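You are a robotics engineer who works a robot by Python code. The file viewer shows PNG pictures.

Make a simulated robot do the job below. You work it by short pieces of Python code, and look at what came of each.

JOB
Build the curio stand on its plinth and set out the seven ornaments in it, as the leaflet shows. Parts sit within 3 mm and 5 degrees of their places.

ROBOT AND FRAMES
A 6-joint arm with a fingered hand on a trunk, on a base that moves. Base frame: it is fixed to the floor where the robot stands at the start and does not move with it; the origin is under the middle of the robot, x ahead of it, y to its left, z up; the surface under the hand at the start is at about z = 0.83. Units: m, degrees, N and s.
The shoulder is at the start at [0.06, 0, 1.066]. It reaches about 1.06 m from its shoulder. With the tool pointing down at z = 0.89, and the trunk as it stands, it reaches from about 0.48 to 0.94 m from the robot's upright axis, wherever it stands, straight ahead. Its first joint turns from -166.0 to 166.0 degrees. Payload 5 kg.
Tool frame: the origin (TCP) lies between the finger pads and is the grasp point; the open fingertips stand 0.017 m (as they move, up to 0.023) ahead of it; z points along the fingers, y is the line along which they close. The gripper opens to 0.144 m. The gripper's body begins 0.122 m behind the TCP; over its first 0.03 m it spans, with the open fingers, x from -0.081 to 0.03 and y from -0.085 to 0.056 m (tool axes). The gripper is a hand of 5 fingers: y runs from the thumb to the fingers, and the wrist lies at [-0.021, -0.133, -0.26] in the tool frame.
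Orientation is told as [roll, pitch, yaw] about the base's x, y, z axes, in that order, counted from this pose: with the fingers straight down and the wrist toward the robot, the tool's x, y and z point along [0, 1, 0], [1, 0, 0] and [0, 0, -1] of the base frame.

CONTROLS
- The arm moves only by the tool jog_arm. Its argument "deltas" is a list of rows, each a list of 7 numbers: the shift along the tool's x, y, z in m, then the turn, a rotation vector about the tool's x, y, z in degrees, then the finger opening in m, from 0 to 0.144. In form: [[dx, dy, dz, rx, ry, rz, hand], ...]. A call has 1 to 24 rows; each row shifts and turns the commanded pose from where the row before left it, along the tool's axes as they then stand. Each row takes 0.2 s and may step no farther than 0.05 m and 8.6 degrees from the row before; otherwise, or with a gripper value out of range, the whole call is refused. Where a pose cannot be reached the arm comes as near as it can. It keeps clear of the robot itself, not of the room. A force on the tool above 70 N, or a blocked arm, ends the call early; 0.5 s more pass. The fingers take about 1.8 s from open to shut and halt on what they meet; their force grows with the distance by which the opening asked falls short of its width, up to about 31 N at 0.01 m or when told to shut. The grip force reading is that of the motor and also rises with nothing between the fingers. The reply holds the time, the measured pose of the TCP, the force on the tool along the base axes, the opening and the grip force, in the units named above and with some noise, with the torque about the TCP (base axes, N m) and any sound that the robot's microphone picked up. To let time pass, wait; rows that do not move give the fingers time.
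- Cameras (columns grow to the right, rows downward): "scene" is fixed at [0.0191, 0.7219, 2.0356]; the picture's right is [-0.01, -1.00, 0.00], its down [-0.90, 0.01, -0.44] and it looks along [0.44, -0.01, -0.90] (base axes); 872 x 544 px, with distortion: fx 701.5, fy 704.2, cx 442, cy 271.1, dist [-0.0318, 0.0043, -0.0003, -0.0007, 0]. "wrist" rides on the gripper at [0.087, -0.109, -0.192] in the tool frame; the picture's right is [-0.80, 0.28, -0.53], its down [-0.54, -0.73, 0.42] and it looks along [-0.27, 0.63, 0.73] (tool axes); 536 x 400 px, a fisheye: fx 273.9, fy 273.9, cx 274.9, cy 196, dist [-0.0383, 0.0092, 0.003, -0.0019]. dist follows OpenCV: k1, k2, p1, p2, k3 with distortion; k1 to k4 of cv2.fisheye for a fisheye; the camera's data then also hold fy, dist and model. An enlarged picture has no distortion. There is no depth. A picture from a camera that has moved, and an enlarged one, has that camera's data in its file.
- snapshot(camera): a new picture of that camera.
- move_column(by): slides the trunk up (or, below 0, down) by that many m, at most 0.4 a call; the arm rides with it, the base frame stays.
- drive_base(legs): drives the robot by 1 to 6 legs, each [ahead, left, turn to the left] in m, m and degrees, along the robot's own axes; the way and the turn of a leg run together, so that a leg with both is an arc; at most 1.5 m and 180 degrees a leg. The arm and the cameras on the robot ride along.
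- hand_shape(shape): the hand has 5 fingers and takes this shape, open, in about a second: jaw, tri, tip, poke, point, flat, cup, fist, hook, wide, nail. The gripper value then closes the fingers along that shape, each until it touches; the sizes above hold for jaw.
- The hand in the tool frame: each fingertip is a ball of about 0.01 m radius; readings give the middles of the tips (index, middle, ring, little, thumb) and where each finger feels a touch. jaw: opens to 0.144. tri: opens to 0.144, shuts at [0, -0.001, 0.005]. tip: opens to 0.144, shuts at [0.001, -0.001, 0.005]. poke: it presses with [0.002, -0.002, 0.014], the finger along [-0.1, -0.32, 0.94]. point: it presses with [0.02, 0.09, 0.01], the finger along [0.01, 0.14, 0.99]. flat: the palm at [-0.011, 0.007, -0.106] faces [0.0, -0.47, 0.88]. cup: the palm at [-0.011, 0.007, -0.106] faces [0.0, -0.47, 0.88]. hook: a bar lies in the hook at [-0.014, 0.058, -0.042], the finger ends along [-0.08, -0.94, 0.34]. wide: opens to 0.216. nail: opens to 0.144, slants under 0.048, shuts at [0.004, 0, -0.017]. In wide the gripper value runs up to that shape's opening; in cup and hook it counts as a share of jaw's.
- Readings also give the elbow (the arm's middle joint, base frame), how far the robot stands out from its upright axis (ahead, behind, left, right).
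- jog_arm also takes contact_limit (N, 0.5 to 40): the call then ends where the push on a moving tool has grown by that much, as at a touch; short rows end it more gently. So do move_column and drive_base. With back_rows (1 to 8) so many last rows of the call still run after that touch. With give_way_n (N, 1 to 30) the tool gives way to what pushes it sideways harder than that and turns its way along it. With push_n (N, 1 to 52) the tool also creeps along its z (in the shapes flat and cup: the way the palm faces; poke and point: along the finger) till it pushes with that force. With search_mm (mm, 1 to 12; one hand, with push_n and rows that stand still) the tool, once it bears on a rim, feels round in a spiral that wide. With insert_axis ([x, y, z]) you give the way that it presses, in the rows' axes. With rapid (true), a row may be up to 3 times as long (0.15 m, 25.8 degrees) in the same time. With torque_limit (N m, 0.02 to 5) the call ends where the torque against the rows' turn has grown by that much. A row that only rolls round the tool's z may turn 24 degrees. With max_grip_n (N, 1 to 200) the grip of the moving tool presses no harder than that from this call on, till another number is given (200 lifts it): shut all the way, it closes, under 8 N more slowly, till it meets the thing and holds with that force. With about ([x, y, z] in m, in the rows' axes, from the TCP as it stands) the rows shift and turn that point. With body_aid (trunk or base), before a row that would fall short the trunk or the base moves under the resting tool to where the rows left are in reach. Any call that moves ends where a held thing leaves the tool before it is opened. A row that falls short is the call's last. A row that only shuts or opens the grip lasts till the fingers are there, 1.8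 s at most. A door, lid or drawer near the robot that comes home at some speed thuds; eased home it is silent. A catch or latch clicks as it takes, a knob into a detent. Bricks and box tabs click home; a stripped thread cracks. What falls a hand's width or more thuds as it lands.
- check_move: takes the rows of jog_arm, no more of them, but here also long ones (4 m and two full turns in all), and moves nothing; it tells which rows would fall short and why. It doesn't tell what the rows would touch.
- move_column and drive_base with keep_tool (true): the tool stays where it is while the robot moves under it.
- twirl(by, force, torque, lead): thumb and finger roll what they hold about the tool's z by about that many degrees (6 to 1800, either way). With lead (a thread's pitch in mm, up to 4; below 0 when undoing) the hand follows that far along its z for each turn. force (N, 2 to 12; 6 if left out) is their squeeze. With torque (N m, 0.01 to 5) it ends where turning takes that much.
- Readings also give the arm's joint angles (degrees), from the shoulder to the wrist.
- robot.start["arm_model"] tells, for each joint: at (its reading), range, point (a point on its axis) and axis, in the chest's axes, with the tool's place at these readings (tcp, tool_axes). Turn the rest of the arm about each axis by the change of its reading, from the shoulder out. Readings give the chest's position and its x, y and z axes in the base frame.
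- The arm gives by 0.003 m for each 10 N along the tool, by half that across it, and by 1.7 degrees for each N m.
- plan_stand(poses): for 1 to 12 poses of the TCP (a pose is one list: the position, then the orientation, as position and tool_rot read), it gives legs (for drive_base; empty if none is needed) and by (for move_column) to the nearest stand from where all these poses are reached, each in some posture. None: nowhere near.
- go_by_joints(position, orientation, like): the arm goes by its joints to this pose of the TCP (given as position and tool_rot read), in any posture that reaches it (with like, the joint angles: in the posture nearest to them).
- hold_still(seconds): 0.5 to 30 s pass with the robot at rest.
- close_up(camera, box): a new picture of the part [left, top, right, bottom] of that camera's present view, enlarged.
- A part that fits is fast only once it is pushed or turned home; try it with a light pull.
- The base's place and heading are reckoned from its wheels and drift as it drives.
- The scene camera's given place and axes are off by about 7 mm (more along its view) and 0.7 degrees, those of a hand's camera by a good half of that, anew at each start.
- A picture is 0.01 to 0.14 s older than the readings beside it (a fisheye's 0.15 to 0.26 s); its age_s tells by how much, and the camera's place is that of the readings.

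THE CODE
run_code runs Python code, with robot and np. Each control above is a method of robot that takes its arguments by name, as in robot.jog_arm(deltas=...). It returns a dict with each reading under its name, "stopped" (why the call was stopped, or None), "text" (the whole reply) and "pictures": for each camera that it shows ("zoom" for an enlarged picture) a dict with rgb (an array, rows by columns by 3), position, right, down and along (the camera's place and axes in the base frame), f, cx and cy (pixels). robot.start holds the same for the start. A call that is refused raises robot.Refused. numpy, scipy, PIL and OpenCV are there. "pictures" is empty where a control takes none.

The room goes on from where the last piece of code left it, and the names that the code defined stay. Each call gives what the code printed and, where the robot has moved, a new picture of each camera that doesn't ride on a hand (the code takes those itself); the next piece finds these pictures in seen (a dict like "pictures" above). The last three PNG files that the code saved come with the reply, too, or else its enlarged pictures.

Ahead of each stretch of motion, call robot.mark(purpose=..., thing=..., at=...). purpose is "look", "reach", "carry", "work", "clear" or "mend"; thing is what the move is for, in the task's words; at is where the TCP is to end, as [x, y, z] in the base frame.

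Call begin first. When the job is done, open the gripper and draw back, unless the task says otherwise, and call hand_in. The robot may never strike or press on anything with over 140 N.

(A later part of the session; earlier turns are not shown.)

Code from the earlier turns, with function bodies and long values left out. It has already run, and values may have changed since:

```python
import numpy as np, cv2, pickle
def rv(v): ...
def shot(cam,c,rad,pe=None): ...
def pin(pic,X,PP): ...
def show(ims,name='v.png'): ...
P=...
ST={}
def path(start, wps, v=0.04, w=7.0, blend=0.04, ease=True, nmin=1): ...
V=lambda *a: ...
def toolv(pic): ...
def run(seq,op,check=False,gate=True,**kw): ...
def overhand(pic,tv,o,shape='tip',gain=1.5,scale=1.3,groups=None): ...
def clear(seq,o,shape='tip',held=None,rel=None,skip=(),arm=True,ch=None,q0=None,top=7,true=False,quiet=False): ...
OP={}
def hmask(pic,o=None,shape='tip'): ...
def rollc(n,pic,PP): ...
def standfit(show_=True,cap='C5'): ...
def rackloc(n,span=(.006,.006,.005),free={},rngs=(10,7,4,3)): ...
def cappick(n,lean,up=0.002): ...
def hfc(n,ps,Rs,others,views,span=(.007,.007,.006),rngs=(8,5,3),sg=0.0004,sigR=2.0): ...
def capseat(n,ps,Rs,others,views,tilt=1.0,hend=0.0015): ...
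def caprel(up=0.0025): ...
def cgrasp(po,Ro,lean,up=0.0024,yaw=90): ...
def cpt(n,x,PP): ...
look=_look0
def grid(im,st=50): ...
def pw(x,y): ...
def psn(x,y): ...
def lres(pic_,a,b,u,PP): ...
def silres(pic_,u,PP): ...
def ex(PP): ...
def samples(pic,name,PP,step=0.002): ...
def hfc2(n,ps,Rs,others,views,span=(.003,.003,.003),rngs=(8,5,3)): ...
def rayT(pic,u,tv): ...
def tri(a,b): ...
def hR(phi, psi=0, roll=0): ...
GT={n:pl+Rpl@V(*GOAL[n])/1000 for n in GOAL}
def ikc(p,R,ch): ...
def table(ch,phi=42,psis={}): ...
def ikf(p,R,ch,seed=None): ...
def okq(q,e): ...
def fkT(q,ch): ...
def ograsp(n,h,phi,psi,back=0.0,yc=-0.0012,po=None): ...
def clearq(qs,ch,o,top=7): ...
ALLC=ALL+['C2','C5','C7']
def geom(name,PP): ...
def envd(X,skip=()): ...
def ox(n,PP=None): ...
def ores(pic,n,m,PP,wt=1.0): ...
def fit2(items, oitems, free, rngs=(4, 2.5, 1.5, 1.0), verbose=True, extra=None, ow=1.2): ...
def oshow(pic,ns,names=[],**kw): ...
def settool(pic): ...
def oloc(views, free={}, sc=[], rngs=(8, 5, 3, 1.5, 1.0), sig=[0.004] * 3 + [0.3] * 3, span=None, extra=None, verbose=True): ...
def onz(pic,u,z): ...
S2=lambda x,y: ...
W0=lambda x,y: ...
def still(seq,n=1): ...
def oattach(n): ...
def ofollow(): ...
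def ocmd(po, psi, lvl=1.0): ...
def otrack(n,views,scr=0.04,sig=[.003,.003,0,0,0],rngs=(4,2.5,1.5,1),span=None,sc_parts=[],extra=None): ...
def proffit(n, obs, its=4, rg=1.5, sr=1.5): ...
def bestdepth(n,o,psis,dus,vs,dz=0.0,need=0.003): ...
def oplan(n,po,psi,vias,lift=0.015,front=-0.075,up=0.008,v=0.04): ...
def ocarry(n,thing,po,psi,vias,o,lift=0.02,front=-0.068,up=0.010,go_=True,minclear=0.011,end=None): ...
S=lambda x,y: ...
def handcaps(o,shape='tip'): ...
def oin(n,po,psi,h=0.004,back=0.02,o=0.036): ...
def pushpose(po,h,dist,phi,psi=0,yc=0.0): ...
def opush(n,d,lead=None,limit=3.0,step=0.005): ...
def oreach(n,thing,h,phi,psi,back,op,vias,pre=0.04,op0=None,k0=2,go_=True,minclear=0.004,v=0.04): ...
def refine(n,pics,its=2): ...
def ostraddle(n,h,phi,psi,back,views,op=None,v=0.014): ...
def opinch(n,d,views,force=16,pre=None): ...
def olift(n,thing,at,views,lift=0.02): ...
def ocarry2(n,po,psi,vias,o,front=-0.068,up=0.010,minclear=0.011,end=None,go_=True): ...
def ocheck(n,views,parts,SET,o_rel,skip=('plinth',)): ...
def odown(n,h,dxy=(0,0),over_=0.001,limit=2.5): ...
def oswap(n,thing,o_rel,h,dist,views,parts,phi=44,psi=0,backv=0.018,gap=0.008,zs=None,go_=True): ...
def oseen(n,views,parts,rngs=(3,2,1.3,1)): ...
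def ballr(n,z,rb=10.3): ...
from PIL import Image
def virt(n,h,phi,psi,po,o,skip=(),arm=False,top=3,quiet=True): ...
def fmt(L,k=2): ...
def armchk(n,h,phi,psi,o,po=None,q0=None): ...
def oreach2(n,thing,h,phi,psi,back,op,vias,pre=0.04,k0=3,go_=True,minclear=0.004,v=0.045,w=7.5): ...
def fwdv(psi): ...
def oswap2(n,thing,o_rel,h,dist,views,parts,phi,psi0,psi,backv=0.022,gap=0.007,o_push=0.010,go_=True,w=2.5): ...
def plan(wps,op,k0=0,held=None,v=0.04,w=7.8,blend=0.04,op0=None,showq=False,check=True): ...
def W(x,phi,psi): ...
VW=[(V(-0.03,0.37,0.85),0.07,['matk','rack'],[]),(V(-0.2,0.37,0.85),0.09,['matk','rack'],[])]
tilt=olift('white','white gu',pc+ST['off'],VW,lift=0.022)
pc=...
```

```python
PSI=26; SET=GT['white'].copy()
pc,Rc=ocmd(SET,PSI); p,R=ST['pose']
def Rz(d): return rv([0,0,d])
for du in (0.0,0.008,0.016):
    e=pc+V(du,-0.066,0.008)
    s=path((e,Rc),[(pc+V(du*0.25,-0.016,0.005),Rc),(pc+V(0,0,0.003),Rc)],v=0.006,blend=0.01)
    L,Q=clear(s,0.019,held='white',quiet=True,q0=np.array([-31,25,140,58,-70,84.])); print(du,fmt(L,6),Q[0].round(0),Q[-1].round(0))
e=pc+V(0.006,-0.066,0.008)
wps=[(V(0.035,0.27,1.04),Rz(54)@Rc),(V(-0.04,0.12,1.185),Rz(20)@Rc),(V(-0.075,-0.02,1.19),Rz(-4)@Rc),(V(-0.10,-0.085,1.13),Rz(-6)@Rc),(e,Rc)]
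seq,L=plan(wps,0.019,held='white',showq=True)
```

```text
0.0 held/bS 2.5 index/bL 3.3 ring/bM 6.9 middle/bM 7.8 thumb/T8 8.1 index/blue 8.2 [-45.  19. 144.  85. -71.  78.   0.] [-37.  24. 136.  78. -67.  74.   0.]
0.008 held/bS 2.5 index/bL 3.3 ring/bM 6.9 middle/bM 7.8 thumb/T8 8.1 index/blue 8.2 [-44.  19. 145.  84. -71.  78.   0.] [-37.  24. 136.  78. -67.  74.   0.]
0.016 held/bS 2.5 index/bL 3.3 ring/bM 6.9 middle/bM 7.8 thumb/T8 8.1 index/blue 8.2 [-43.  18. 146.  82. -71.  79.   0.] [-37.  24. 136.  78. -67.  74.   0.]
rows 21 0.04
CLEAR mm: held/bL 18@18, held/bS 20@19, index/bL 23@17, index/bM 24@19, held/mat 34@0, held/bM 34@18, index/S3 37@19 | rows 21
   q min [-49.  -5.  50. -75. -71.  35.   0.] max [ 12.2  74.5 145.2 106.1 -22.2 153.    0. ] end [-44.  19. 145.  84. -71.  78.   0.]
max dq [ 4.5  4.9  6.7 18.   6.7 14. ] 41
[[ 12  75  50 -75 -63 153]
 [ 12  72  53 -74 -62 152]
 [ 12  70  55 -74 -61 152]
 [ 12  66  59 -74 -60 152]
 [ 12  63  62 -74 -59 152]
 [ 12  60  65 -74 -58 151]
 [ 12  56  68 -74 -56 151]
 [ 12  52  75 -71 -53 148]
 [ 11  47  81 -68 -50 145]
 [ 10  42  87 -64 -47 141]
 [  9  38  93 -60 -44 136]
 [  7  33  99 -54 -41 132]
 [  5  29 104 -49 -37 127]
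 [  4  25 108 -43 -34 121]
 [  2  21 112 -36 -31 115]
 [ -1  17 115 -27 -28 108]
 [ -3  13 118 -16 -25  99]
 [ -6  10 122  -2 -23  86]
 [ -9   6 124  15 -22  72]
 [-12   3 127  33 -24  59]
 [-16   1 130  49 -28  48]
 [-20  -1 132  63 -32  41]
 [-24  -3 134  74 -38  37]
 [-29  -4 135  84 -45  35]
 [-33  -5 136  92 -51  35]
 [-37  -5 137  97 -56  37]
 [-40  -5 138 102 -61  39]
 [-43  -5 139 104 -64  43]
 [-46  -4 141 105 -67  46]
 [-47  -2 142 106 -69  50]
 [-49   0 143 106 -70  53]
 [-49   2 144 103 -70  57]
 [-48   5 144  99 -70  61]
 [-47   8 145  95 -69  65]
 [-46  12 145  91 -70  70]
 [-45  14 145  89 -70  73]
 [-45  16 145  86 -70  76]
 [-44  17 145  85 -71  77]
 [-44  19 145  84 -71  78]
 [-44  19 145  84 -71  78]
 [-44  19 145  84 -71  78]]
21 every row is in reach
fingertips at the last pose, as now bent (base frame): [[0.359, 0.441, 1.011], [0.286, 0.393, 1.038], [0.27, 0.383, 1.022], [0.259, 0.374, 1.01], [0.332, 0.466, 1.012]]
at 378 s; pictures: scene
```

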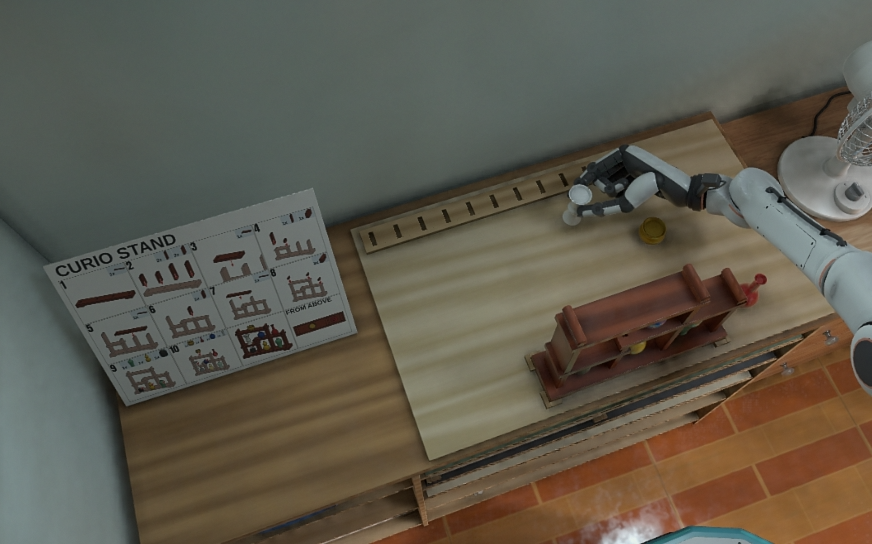

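```python
ST['off']=V(0.0045,-0.0025,-0.0007); ST['offR']=V(0,0,-0.2)
pc,Rc=ocmd(SET,PSI)
e=pc+V(-0.001,-0.068,0.008)
wps=[(V(0.035,0.27,1.04),Rz(52)@Rc),(V(-0.04,0.13,1.18),Rz(20)@Rc),(V(-0.07,-0.02,1.19),Rz(-6)@Rc),(V(-0.105,-0.09,1.13),Rz(-10)@Rc),(e,Rz(-5)@Rc)]
seq,L=plan(wps,0.019,held='white',w=5.8,v=0.04)
s=path((e,Rz(-5)@Rc),[(pc+V(0,-0.022,0.005),Rc),(pc+V(0,0,0.003),Rc)],v=0.006,blend=0.01)
L2,Q=clear(s,0.019,held='white',q0=np.array([-44,19,145,84,-71,78.]))
```

```text
rows 22 0.04
CLEAR mm: held/bL 20@19, held/bS 21@20, index/bL 27@18, index/bM 29@20, held/T8 35@20, held/mat 37@0, held/C2 39@19 | rows 22
   q min [-52.  -6.  52. -74. -75.  37.   0.] max [ 12.3  73.3 142.2 112.8 -22.6 152.1   0. ] end [-48.  21. 142.  94. -74.  78.   0.]
max dq [ 3.9  4.6  6.2 15.4  6.  12.8] 43
22 every row is in reach
fingertips at the last pose, as now bent (base frame): [[0.357, 0.449, 1.008], [0.28, 0.408, 1.034], [0.263, 0.399, 1.018], [0.251, 0.392, 1.006], [0.332, 0.477, 1.009]]
CLEAR mm: held/bS 3@13, index/bL 5@13, ring/bM 6@13, middle/bM 7@13, index/blue 7@13, thumb/T8 8@13, index/bM 9@13 | rows 14
   q min [-48.  21. 136.  77. -73.  76.   0.] max [-37.2  24.1 141.6  93.4 -67.   78.    0. ] end [-37.  24. 136.  77. -67.  76.   0.]
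at 378 s; pictures: scene
```

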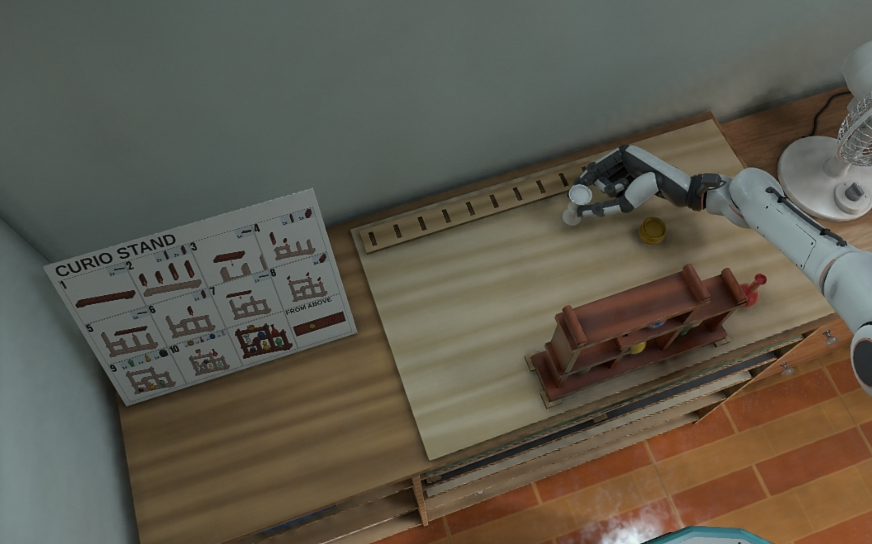

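```python
seq,L=plan(wps,0.019,held='white',w=5.4,v=0.037,check=False)
assert L[0][1][0]>0.015 and len(seq)<=24
r=run(seq,0.0); ofollow()
WP=['bS','T8','S3','bM','bL']
VS5=[(V(-0.15,-0.02,1.02),0.06,ALLC,[]),(V(-0.04,-0.02,1.03),0.06,ALLC,[])]
rel=ST['rel']
it,s1=otrack('white',VS5,sig=[.0015,.0015,.001,1.5,1.5],span=(.006,.006,.005),sc_parts=WP,scr=0.06)
seen_=ox('white').copy(); ST['rel']=rel; ofollow(); print(seen_,ox('white'))
```

```text
rows 24 0.037
CLEAR mm: held/bL 20@21, held/bS 21@22, index/bL 27@20, index/bM 29@22, held/T8 35@22, held/mat 36@0, held/C2 39@21 | rows 24
   q min [-52.  -6.  52. -74. -75.  36.   0.] max [ 12.3  73.5 142.2 112.5 -22.6 152.2   0. ] end [-48.  21. 142.  94. -74.  78.   0.]
max dq [ 3.5  4.3  5.8 14.2  5.4 11.7] 47
t=384.0 stop: None | p [-0.1068 -0.0663  1.0097] F [ 0.2 -0.5 -1. ] open 0.0182 grip 15.8 tips [0.0013, 0.0157, 0.0063] [-0.0004, -0.0211, 0.0044] q [-47.9, 20.3, 0.0, 140.8, 94.4, -72.7, 77.1]
   > touch: [[0.0009, 0.0087, 0.0054], -, -, -, [0.0006, -0.0129, 0.0043]]
coarse pe133 [-0.003 -0.001  0.001]
pe133 [ 0.0062 -0.0049 -0.0002  0.1366  0.0168  0.0564] +- [0.0003 0.0004 0.0003 0.0819 0.0349 0.0692]
o_white [-0.1085 -0.0637  0.952  -0.4187  1.2442] +- [0.0003 0.0003 0.0003 0.2167 0.207 ]
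ofit [('white', 75, 78, 0.29), ('white', 105, 105, 0.11)]
tool seen [-0.1028 -0.0693  1.0085] off [ 0.0014 -0.0035  0.0006] [ 0.126   0.5841 -0.3568] read-cmd [-0.0026 -0.0005  0.0018]
[-0.1085 -0.0637  0.952  -0.4187  1.2442] [-0.1089 -0.0679  0.9541  0.1278  0.5834]
at 384 s; pictures: scene, v1.png
```

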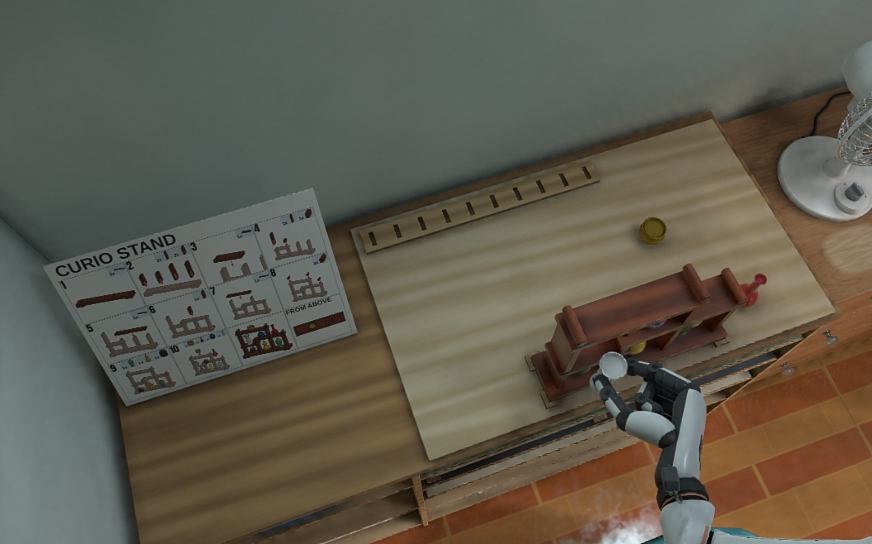

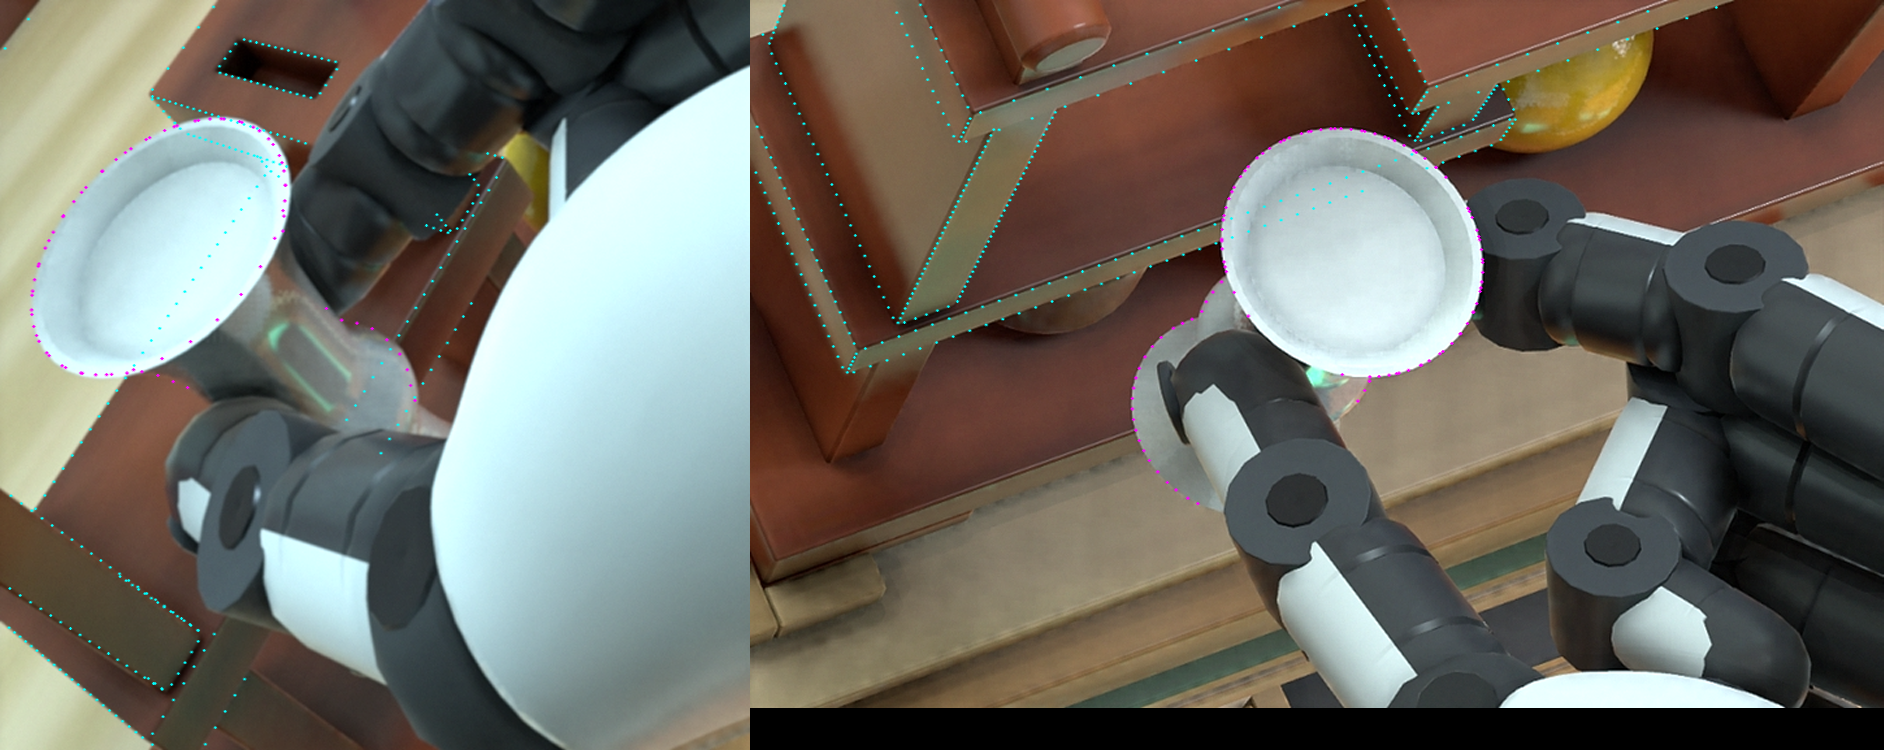

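```python
it=oloc([(V(-0.11,-0.0,0.98),0.06,ALLC,[])]+VS5,rngs=(4,2.5,1.5,1))
ST['rel']=rel; ofollow(); byhand=ox('white').copy(); print('by hand',byhand)
p,R=ST['tv']
k,it2=look([(ox('white')[:3]+V(0,0,0.043),0.055,[])]); wp=hmask(it2[0][0]); P[k]=P['pe%d'%(int(k[2:])-1)].copy(); wp['hand']=(wp['hand'][0],toolv(wp))
fit2([],[(wp,['white'])],{'o_white':(None,[.01,.01,.01,2,2])},rngs=(3,2,1.3,1.0)); w_only=ox('white').copy()
print('wrist only rel',(w_only[:3]-p)@R,'old',rel[0])
s2=hmask(shot('scene',p+V(0,0,-0.005),0.06))
P['o_white']=byhand.copy()
fit2([],[(s2,['white'])],{'o_white':(None,[.01,.01,.01,2,2])},rngs=(4,3,2,1.3,1.0)); s_only=ox('white').copy()
P['o_white']=byhand.copy()
show([overhand(s2,ST['tv'],0.0175,gain=1.3,scale=1.2,groups=['thumb','index','middle']),oshow(s2,['white'],WP,gain=1.3,scale=1.0)],'v1.png')
```

```text
pe134 [ 0.0067 -0.0055 -0.0005  0.2239  0.0314  0.1568] +- [0.0003 0.0004 0.0003 0.0787 0.0348 0.0736]
ofit []
tool seen [-0.1026 -0.0696  1.0084] off [ 0.0015 -0.0038  0.0005] [ 0.2127  0.599  -0.256 ] read-cmd [-0.0026 -0.0005  0.0018]
by hand [-0.1088 -0.0682  0.954   0.214   0.5982]
o_white [-0.1085 -0.0663  0.9539  0.0584  1.0559] +- [0.0008 0.0016 0.0009 0.5727 0.4741]
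ofit [('white', 75, 76, 0.05)]
wrist only rel [-0.0473 -0.0017  0.0278] old [-0.048  -0.0027  0.0263]
o_white [-0.1097 -0.0644  0.9559 -0.3315  1.1749] +- [0.0011 0.0008 0.0035 0.2288 0.2392]
ofit [('white', 111, 111, 0.02)]
at 384 s; pictures: v1.png
```

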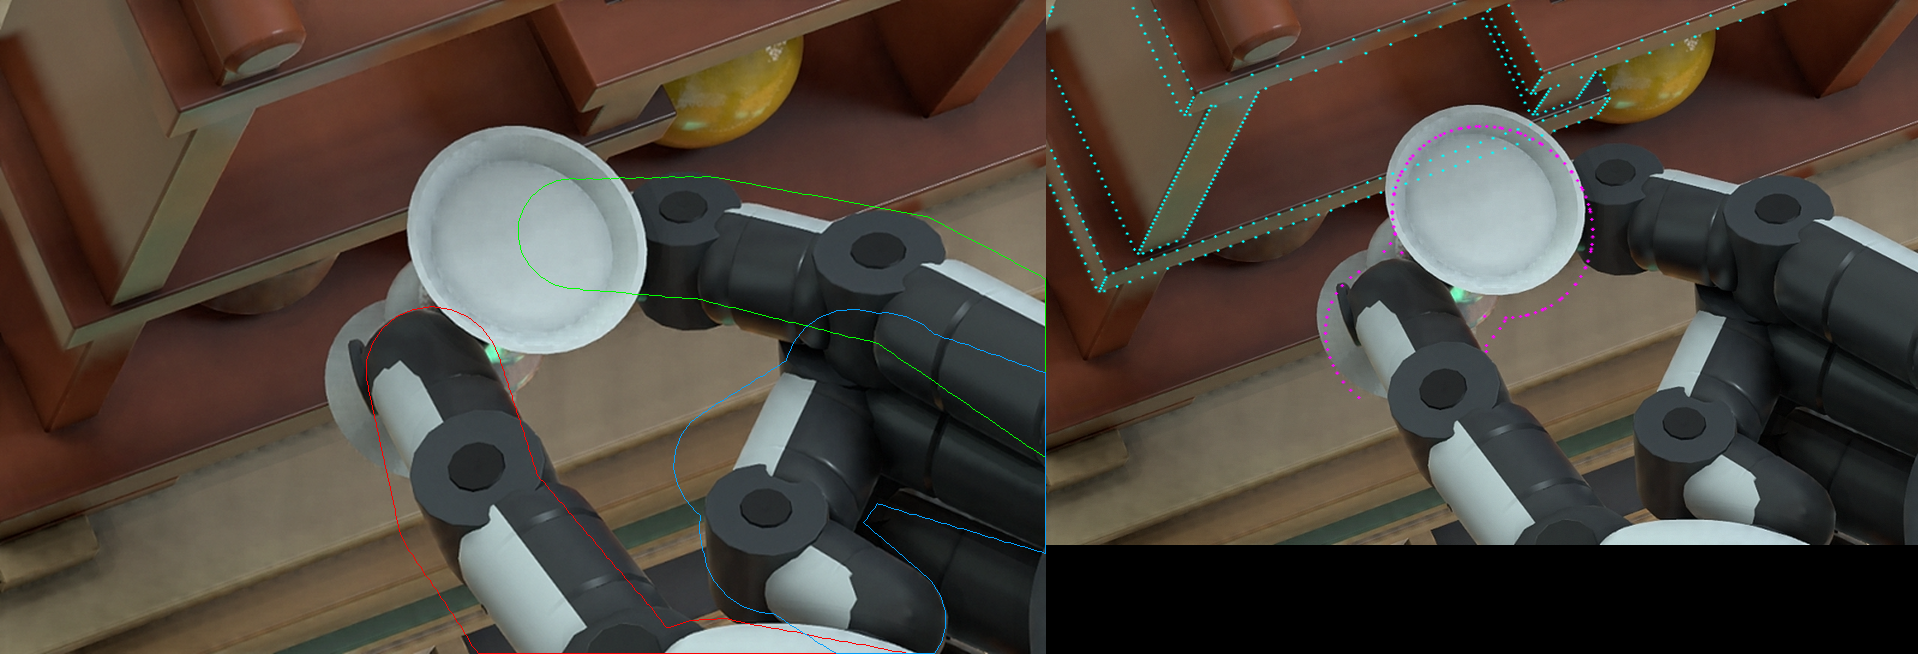

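```python
P['o_white']=V(-0.1088,-0.0645,0.9532,-0.25,1.15); OP['white']=ox('white')[:3].copy(); oattach('white'); print(ST['rel'][0])
for psi in (24,26,28):
  for lvl in (1.0,0.4):
    pc,Rc=ocmd(GT['white'],psi,lvl=lvl); L,_=clear([(pc,Rc)],0.028,skip=('white',),arm=False,quiet=True); print(psi,lvl,fmt(L,6))
```

```text
[-0.0472 -0.0013  0.0297]
24 1.0 thumb/T8 5.0 middle/bM 5.7 index/bM 6.7 index/blue 8.8 index/bL 9.2 ring/bM 11.7
24 0.4 middle/bM 5.1 thumb/T8 5.6 index/bM 6.0 index/blue 7.6 index/bL 9.6 ring/bM 11.4
26 1.0 middle/bM 5.5 thumb/T8 6.2 index/bM 6.7 index/blue 7.1 index/bL 7.6 ring/bM 9.7
26 0.4 middle/bM 4.9 index/blue 5.9 index/bM 6.1 thumb/T8 6.9 index/bL 8.0 ring/bM 9.4
28 1.0 middle/bM 5.5 index/blue 5.5 index/bL 6.1 index/bM 6.8 thumb/T8 7.3 ring/bM 7.6
28 0.4 index/blue 4.3 middle/bM 4.9 index/bM 6.1 index/bL 6.5 ring/bM 7.3 thumb/T8 8.0
at 384 s; pictures: none, as the robot has not moved
```

```python
PSI=26; SET=GT['white'].copy()
pc,Rc=ocmd(SET+V(0,-0.0007,0.0035),PSI)
seq=still(path(ST['pose'],[(pc+V(0,-0.024,0.002),Rc),(pc,Rc)],v=0.009,w=2,blend=0.01))
L,_=clear(seq,0.019,held='white'); assert L[0][1][0]>0.0025
r=run(seq,0.0,contact_limit=4); ofollow()
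seen_=ocheck('white',VS5,WP,SET,0.028,skip=())
```

```text
CLEAR mm: held/bS 3@9, index/bL 6@9, middle/bM 9@9, thumb/T8 9@9, index/blue 11@9, index/bM 11@9, ring/bM 11@9 | rows 11
   q min [-47.  21. 137.  77. -73.  76.   0.] max [-37.4  24.2 141.4  93.1 -68.   77.8   0. ] end [-37.  24. 137.  77. -68.  76.   0.]
t=387.2 stop: None | p [-0.1001 -0.002   1.0049] F [-0.1 -0.5 -0.3] open 0.0182 grip 16.1 tips [0.0013, 0.0157, 0.0063] [-0.0004, -0.0211, 0.0044] q [-37.3, 23.9, 0.0, 136.2, 77.2, -67.5, 75.7]
   > touch: [[0.0009, 0.009, 0.0045], -, -, -, [0.0003, -0.0129, 0.0039]]
coarse pe136 [0.002 0.001 0.001]
pe136 [ 0.0085 -0.0038 -0.0014  0.0797  0.137   0.1385] +- [0.0003 0.0004 0.0002 0.0782 0.0379 0.0836]
o_white [-0.1023  0.0006  0.9488  0.7339  0.1509] +- [0.0005 0.0007 0.0006 0.5323 0.3355]
ofit [('white', 37, 38, 0.17), ('white', 6, 8, 0.48)]
tool seen [-0.0969 -0.0038  1.0036] off [ 0.0034 -0.0024  0.0006] [ 0.319   0.5861 -0.1456] read-cmd [ 0.0002 -0.0006  0.0019]
OFF seen [0.002  0.0002 0.0041] [0.7339 0.1509] by hand [0.0019 0.0008 0.0035]
CLEAR mm: index/bL 4@0, index/blue 7@0, thumb/T8 8@0, middle/bM 9@0, index/bM 10@0, ring/bM 10@0, middle/blue 16@0 | rows 1
at 387 s; pictures: scene, v1.png
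```

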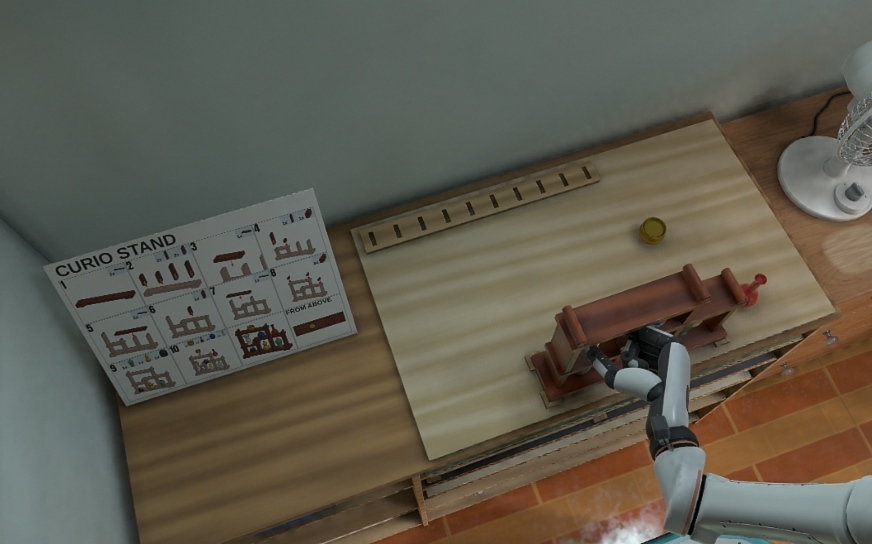

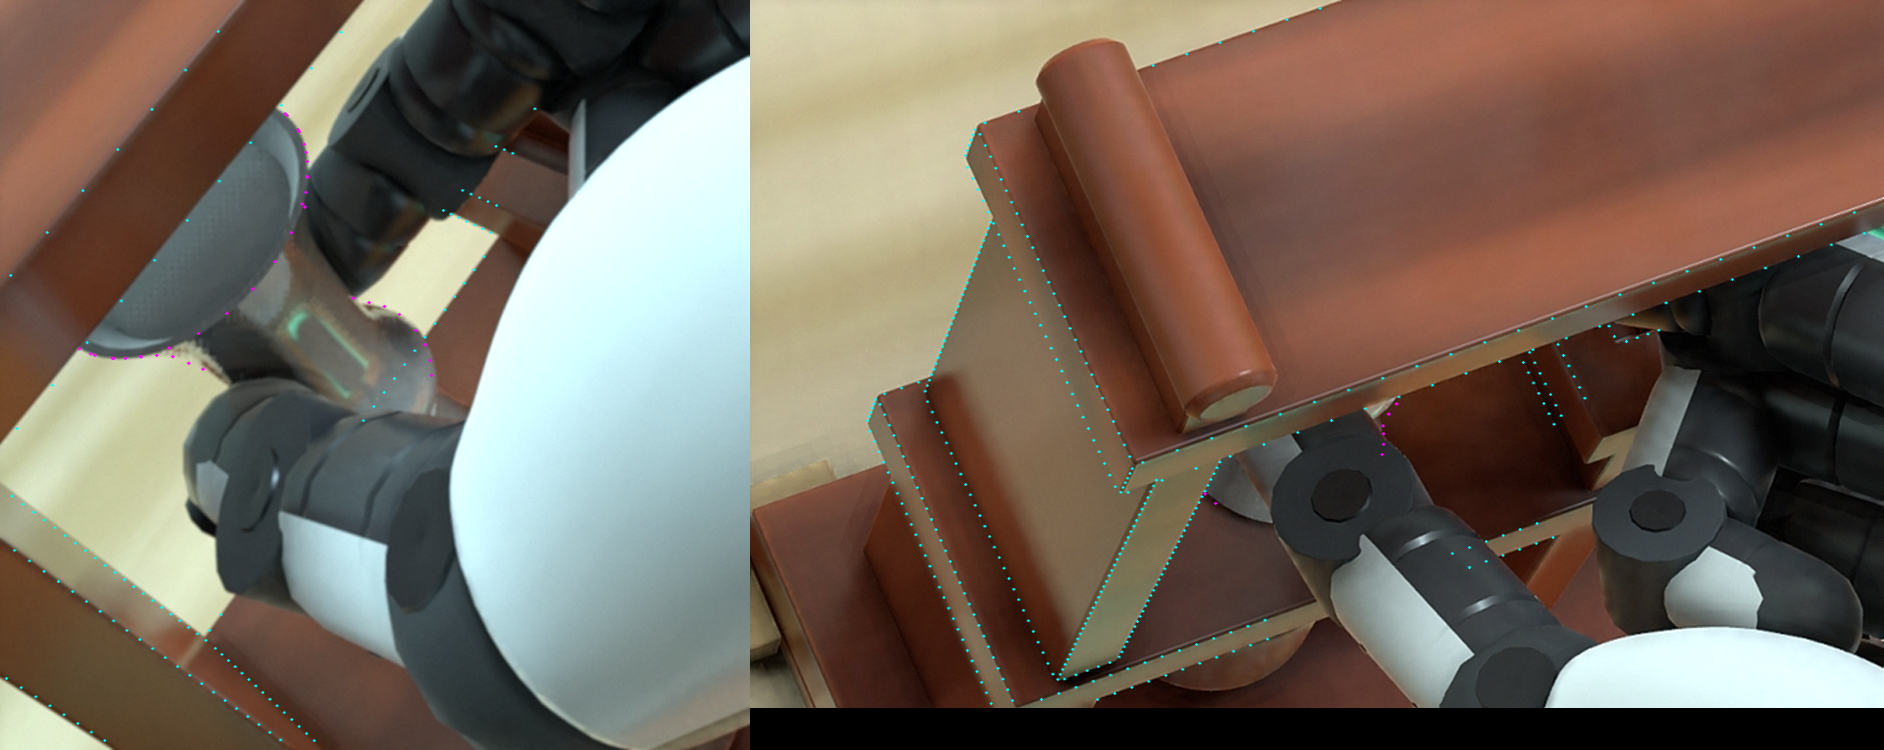

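```python
P['o_white']=0.5*(seen_+ox('white')); OP['white']=ox('white')[:3].copy(); print(ox('white'))
def ring(pic,c,r,n=72):
    a=np.linspace(0,2*np.pi,n,endpoint=False); X=np.c_[c[0]+r*np.cos(a),c[1]+r*np.sin(a),np.full(n,c[2])]
    return pin(pic,X,P)[0]
import cv2
def ringshow(pic,rings,gain=2.0,scale=1.3):
    im=np.clip(pic['rgb'].astype(np.float32)*gain,0,255).astype(np.uint8); im=cv2.resize(im,None,fx=scale,fy=scale,interpolation=cv2.INTER_CUBIC)
    for c,r,col in rings:
        for q in ring(pic,c,r): cv2.circle(im,(int(round((q[0]+.5)*scale-.5)),int(round((q[1]+.5)*scale-.5))),1,col,-1)
    return im
s=shot('scene',ox('white')[:3]+V(0,-0.005,0),0.026)
a=oshow(s,['white'],WP,gain=2.0,scale=1.0); print(type(a))
im=ringshow(s,[(ox('white')[:3],0.0182,(255,0,255))],scale=1.6)
Image.fromarray(im).save('v1.png')
```

```text
[-0.1024  0.0009  0.9485  0.4204  0.0689]
<class 'numpy.ndarray'>
at 387 s; pictures: v1.png
```

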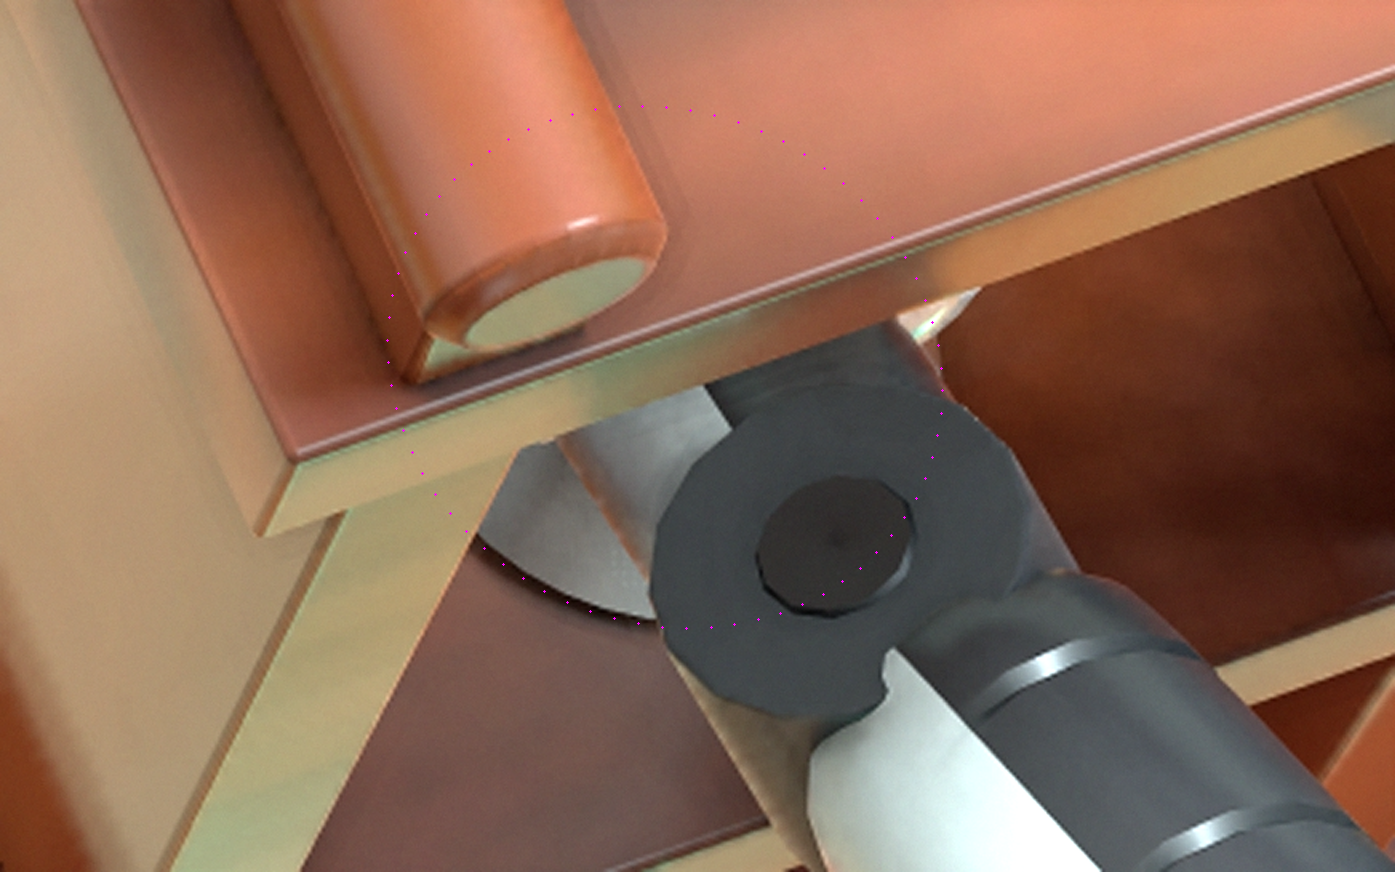

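```python
P['o_white'][1]+=0.0003; oattach('white')
p,R=ST['pose']
seq=still([(p+V(-0.0010,-0.0004,-0.0008),R),(p+V(-0.0020,-0.0008,-0.0018),R),(p+V(-0.0020,-0.0008,-0.0033),R),(p+V(-0.0020,-0.0008,-0.0047),R)])
r=run(seq,0.0,contact_limit=2.5); ofollow(); print(r.get('mean force'),r['contact_force'])
seen_=ocheck('white',VS5,WP,SET,0.028,skip=())
s=shot('scene',ox('white')[:3]+V(0,-0.005,0),0.026)
Image.fromarray(ringshow(s,[(GT['white'],0.0182,(255,0,255))],scale=1.3)).save('v2.png')
```

```text
t=388.7 stop: stopped in row 5: the force on the tool changed by as much as was asked; the commanded pose now lies on the row's line, as far along as the tool got | p [-0.102  -0.0017  1.0021] F [-0.8 -0.5  0.5] open 0.0182 grip 16.6 tips [0.0013, 0.0157, 0.0063] [0.0009, -0.0209, 0.0038] q [-37.8, 24.5, 0.0, 135.9, 77.7, -67.8, 76.0]
   > touch: [[0.0011, 0.0087, 0.0055], -, -, -, [0.0023, -0.0126, 0.0034]]
   > stopped in row 5: the force on the tool changed by as much as was asked; the commanded pose now lies on the row's line, as far along as the tool got
None [-0.7, 0.6, 0.5]
coarse pe137 [-0.001  0.     0.001]
pe137 [ 0.0089 -0.004  -0.0013  0.1502  0.0891 -0.0346] +- [0.0003 0.0004 0.0002 0.0776 0.0379 0.0833]
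o_white [-0.1048  0.0009  0.947   0.4129  0.2095] +- [0.0006 0.0007 0.0006 0.5161 0.3754]
ofit [('white', 38, 40, 0.1), ('white', 6, 6, 0.37)]
tool seen [-0.0995 -0.0036  1.0017] off [ 0.0022 -0.0025  0.0011] [ 0.3863  0.5644 -0.1567] read-cmd [-0.0004 -0.0007  0.0015]
OFF seen [-0.0005  0.0005  0.0023] [0.4129 0.2095] by hand [-0.0005  0.0011  0.002 ]
CLEAR mm: thumb/T8 6@0, index/bL 6@0, middle/bM 7@0, index/blue 8@0, index/bM 9@0, ring/bM 9@0, middle/S3 18@0 | rows 1
at 389 s; pictures: scene, v1.png, v2.png
```

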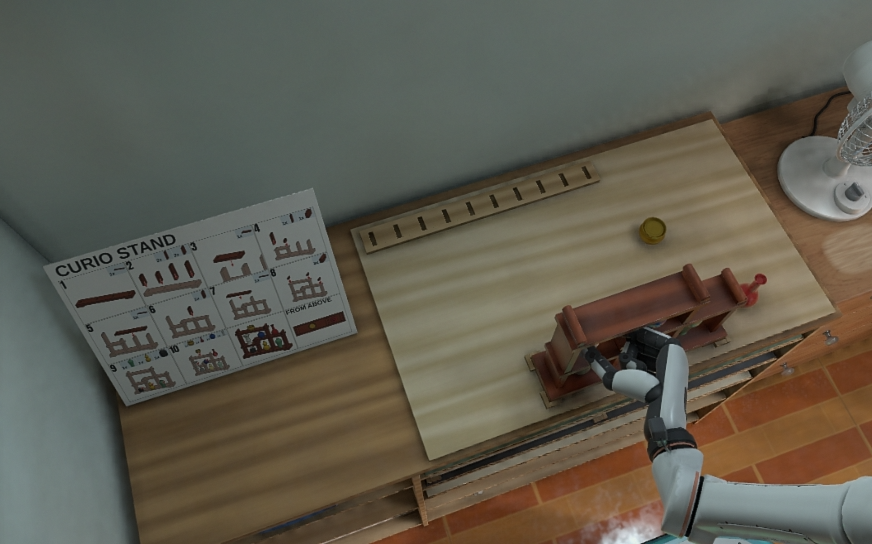

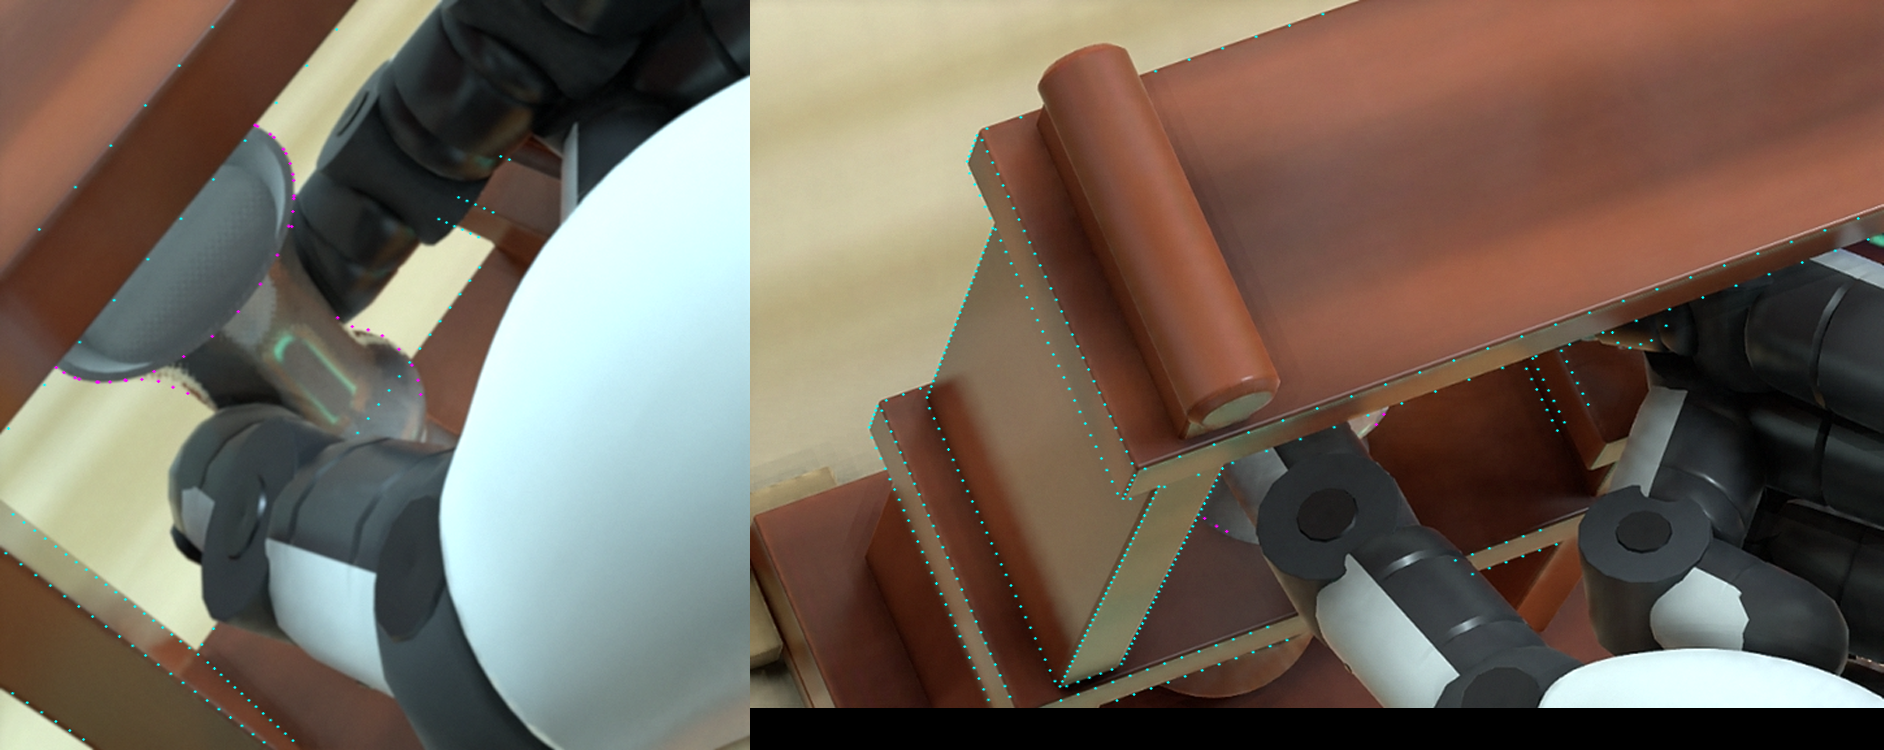

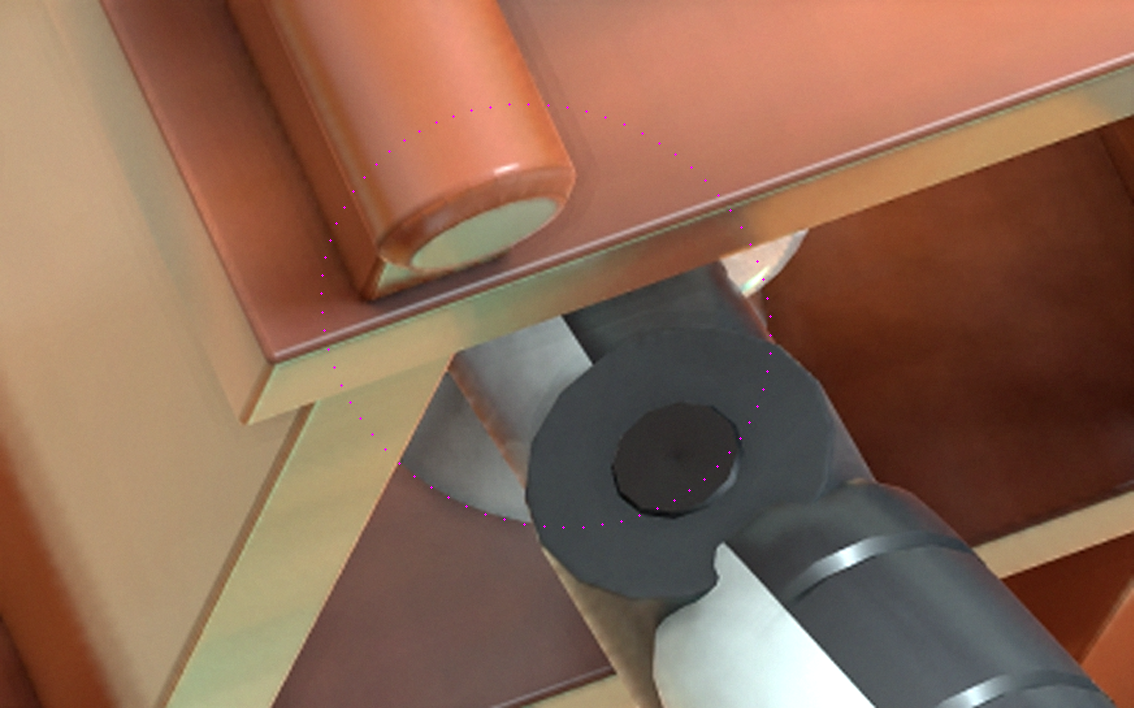

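```python
h=robot.hold_still(seconds=0.5); print(h.get('mean force'),h['contact_force'])
P['o_white']=V(-0.1046,0.0006,0.9447,0,0); OP['white']=ox('white')[:3].copy()
p,R=ST['pose']
for d in (V(0.0,-0.06,0),V(0.012,-0.058,0),V(0.02,-0.056,0)):
    s=[(p+d*f,R) for f in np.linspace(0,1,13)]
    L,Q=clear(s,0.029,quiet=True,q0=np.array([-38,24,136,77,-68,76.])); print(d,[ '%s/%s %.1f@%d'%(l[0][0],l[0][1],l[1][0]*1000,l[1][1]) for l in L[:7]],Q[-1].round(0))
# gold pot: set-down and pick options
for phi in (44,50,56):
    for psi in (0,15,30):
        armchk('gold',0.018,phi,psi,0.06,po=GT['gold']+V(0,0,0.0007),q0=np.array([-30,10,120,100,-50,30.]))
for phi in (44,50):
    for psi in (64,70,76): armchk('gold',0.018,phi,psi,0.07,q0=np.array([16,54,88,-68,-34,113.]))
```

```text
[-0.17, -0.44, 0.71] [-0.2, 0.1, 0.4]
[ 0.   -0.06  0.  ] ['thumb/white 0.5@0', 'index/white 3.9@3', 'thumb/T8 5.2@0', 'index/bL 5.6@0', 'middle/bM 7.2@0', 'index/blue 7.6@0', 'index/bM 8.4@0'] [-44.  21. 144.  84. -72.  80.   0.]
[ 0.012 -0.058  0.   ] ['thumb/white 0.5@0', 'thumb/T8 5.2@0', 'index/bL 5.6@0', 'index/white 5.7@2', 'index/bM 5.8@9', 'middle/bM 7.2@0', 'index/blue 7.6@0'] [-42.  21. 145.  81. -72.  81.   0.]
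[ 0.02  -0.056  0.   ] ['thumb/white 0.5@0', 'index/bM 3.9@9', 'thumb/T8 5.2@0', 'index/bL 5.6@0', 'index/white 6.3@1', 'middle/bM 7.2@0', 'index/blue 7.6@0'] [-41.  20. 145.  80. -72.  82.   0.]
gold 0.018 44 0 thumb/bL 5.6 index/bL 7.7 middle/bL 31.2 [-39.  15. 117. 136. -77.  26.   0.]
gold 0.018 44 15 thumb/bL 5.7 index/bL 7.6 middle/bL 28.0 [-35.   7. 127. 119. -60.  18.   0.]
gold 0.018 44 30 thumb/bL 5.8 index/bL 7.5 ring/bL 25.3 [-28.   1. 134.  98. -41.  11.   0.]
gold 0.018 50 0 thumb/bL 5.8 index/bL 7.8 thumb/C2 32.5 [-38.  15. 113. 142. -78.  16.   0.]
gold 0.018 50 15 thumb/bL 5.9 index/bL 7.7 index/C5 31.8 [-34.   7. 123. 127. -61.   6.   0.]
gold 0.018 50 30 thumb/bL 6.0 index/bL 7.6 ring/bL 31.4 [-28.   1. 130. 112. -42.  -5.   0.]
gold 0.018 56 0 thumb/bL 6.0 index/bL 7.8 thumb/C2 33.2 [-36.  16. 109. 149. -80.   8.   0.]
gold 0.018 56 15 thumb/bL 6.1 index/bL 7.7 index/C5 32.5 [-33.   8. 119. 136. -64.  -5.   0.]
gold 0.018 56 30 thumb/bL 6.2 index/bL 7.6 index/C5 34.8 [-28.   2. 126. 124. -46. -18.   0.]
gold 0.018 44 64 thumb/mat 6.0 index/mat 7.2 ring/mat 15.3 [ 17.  54.  91. -53. -37. 106.   0.]
gold 0.018 44 70 thumb/mat 6.1 index/mat 7.1 ring/mat 15.3 [ 18.  56.  87. -64. -40. 114.   0.]
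gold 0.018 44 76 thumb/mat 6.1 index/mat 7.1 ring/mat 15.3 [ 19.  59.  81. -73. -45. 122.   0.]
gold 0.018 50 64 thumb/mat 6.2 index/mat 7.2 ring/mat 24.3 [ 15.  52.  92. -56. -29. 104.   0.]
gold 0.018 50 70 thumb/mat 6.3 index/mat 7.1 ring/mat 24.3 [ 16.  54.  87. -69. -33. 113.   0.]
gold 0.018 50 76 thumb/mat 6.4 index/mat 7.1 ring/mat 24.3 [ 18.  56.  83. -78. -38. 121.   0.]
at 389 s; pictures: scene
```

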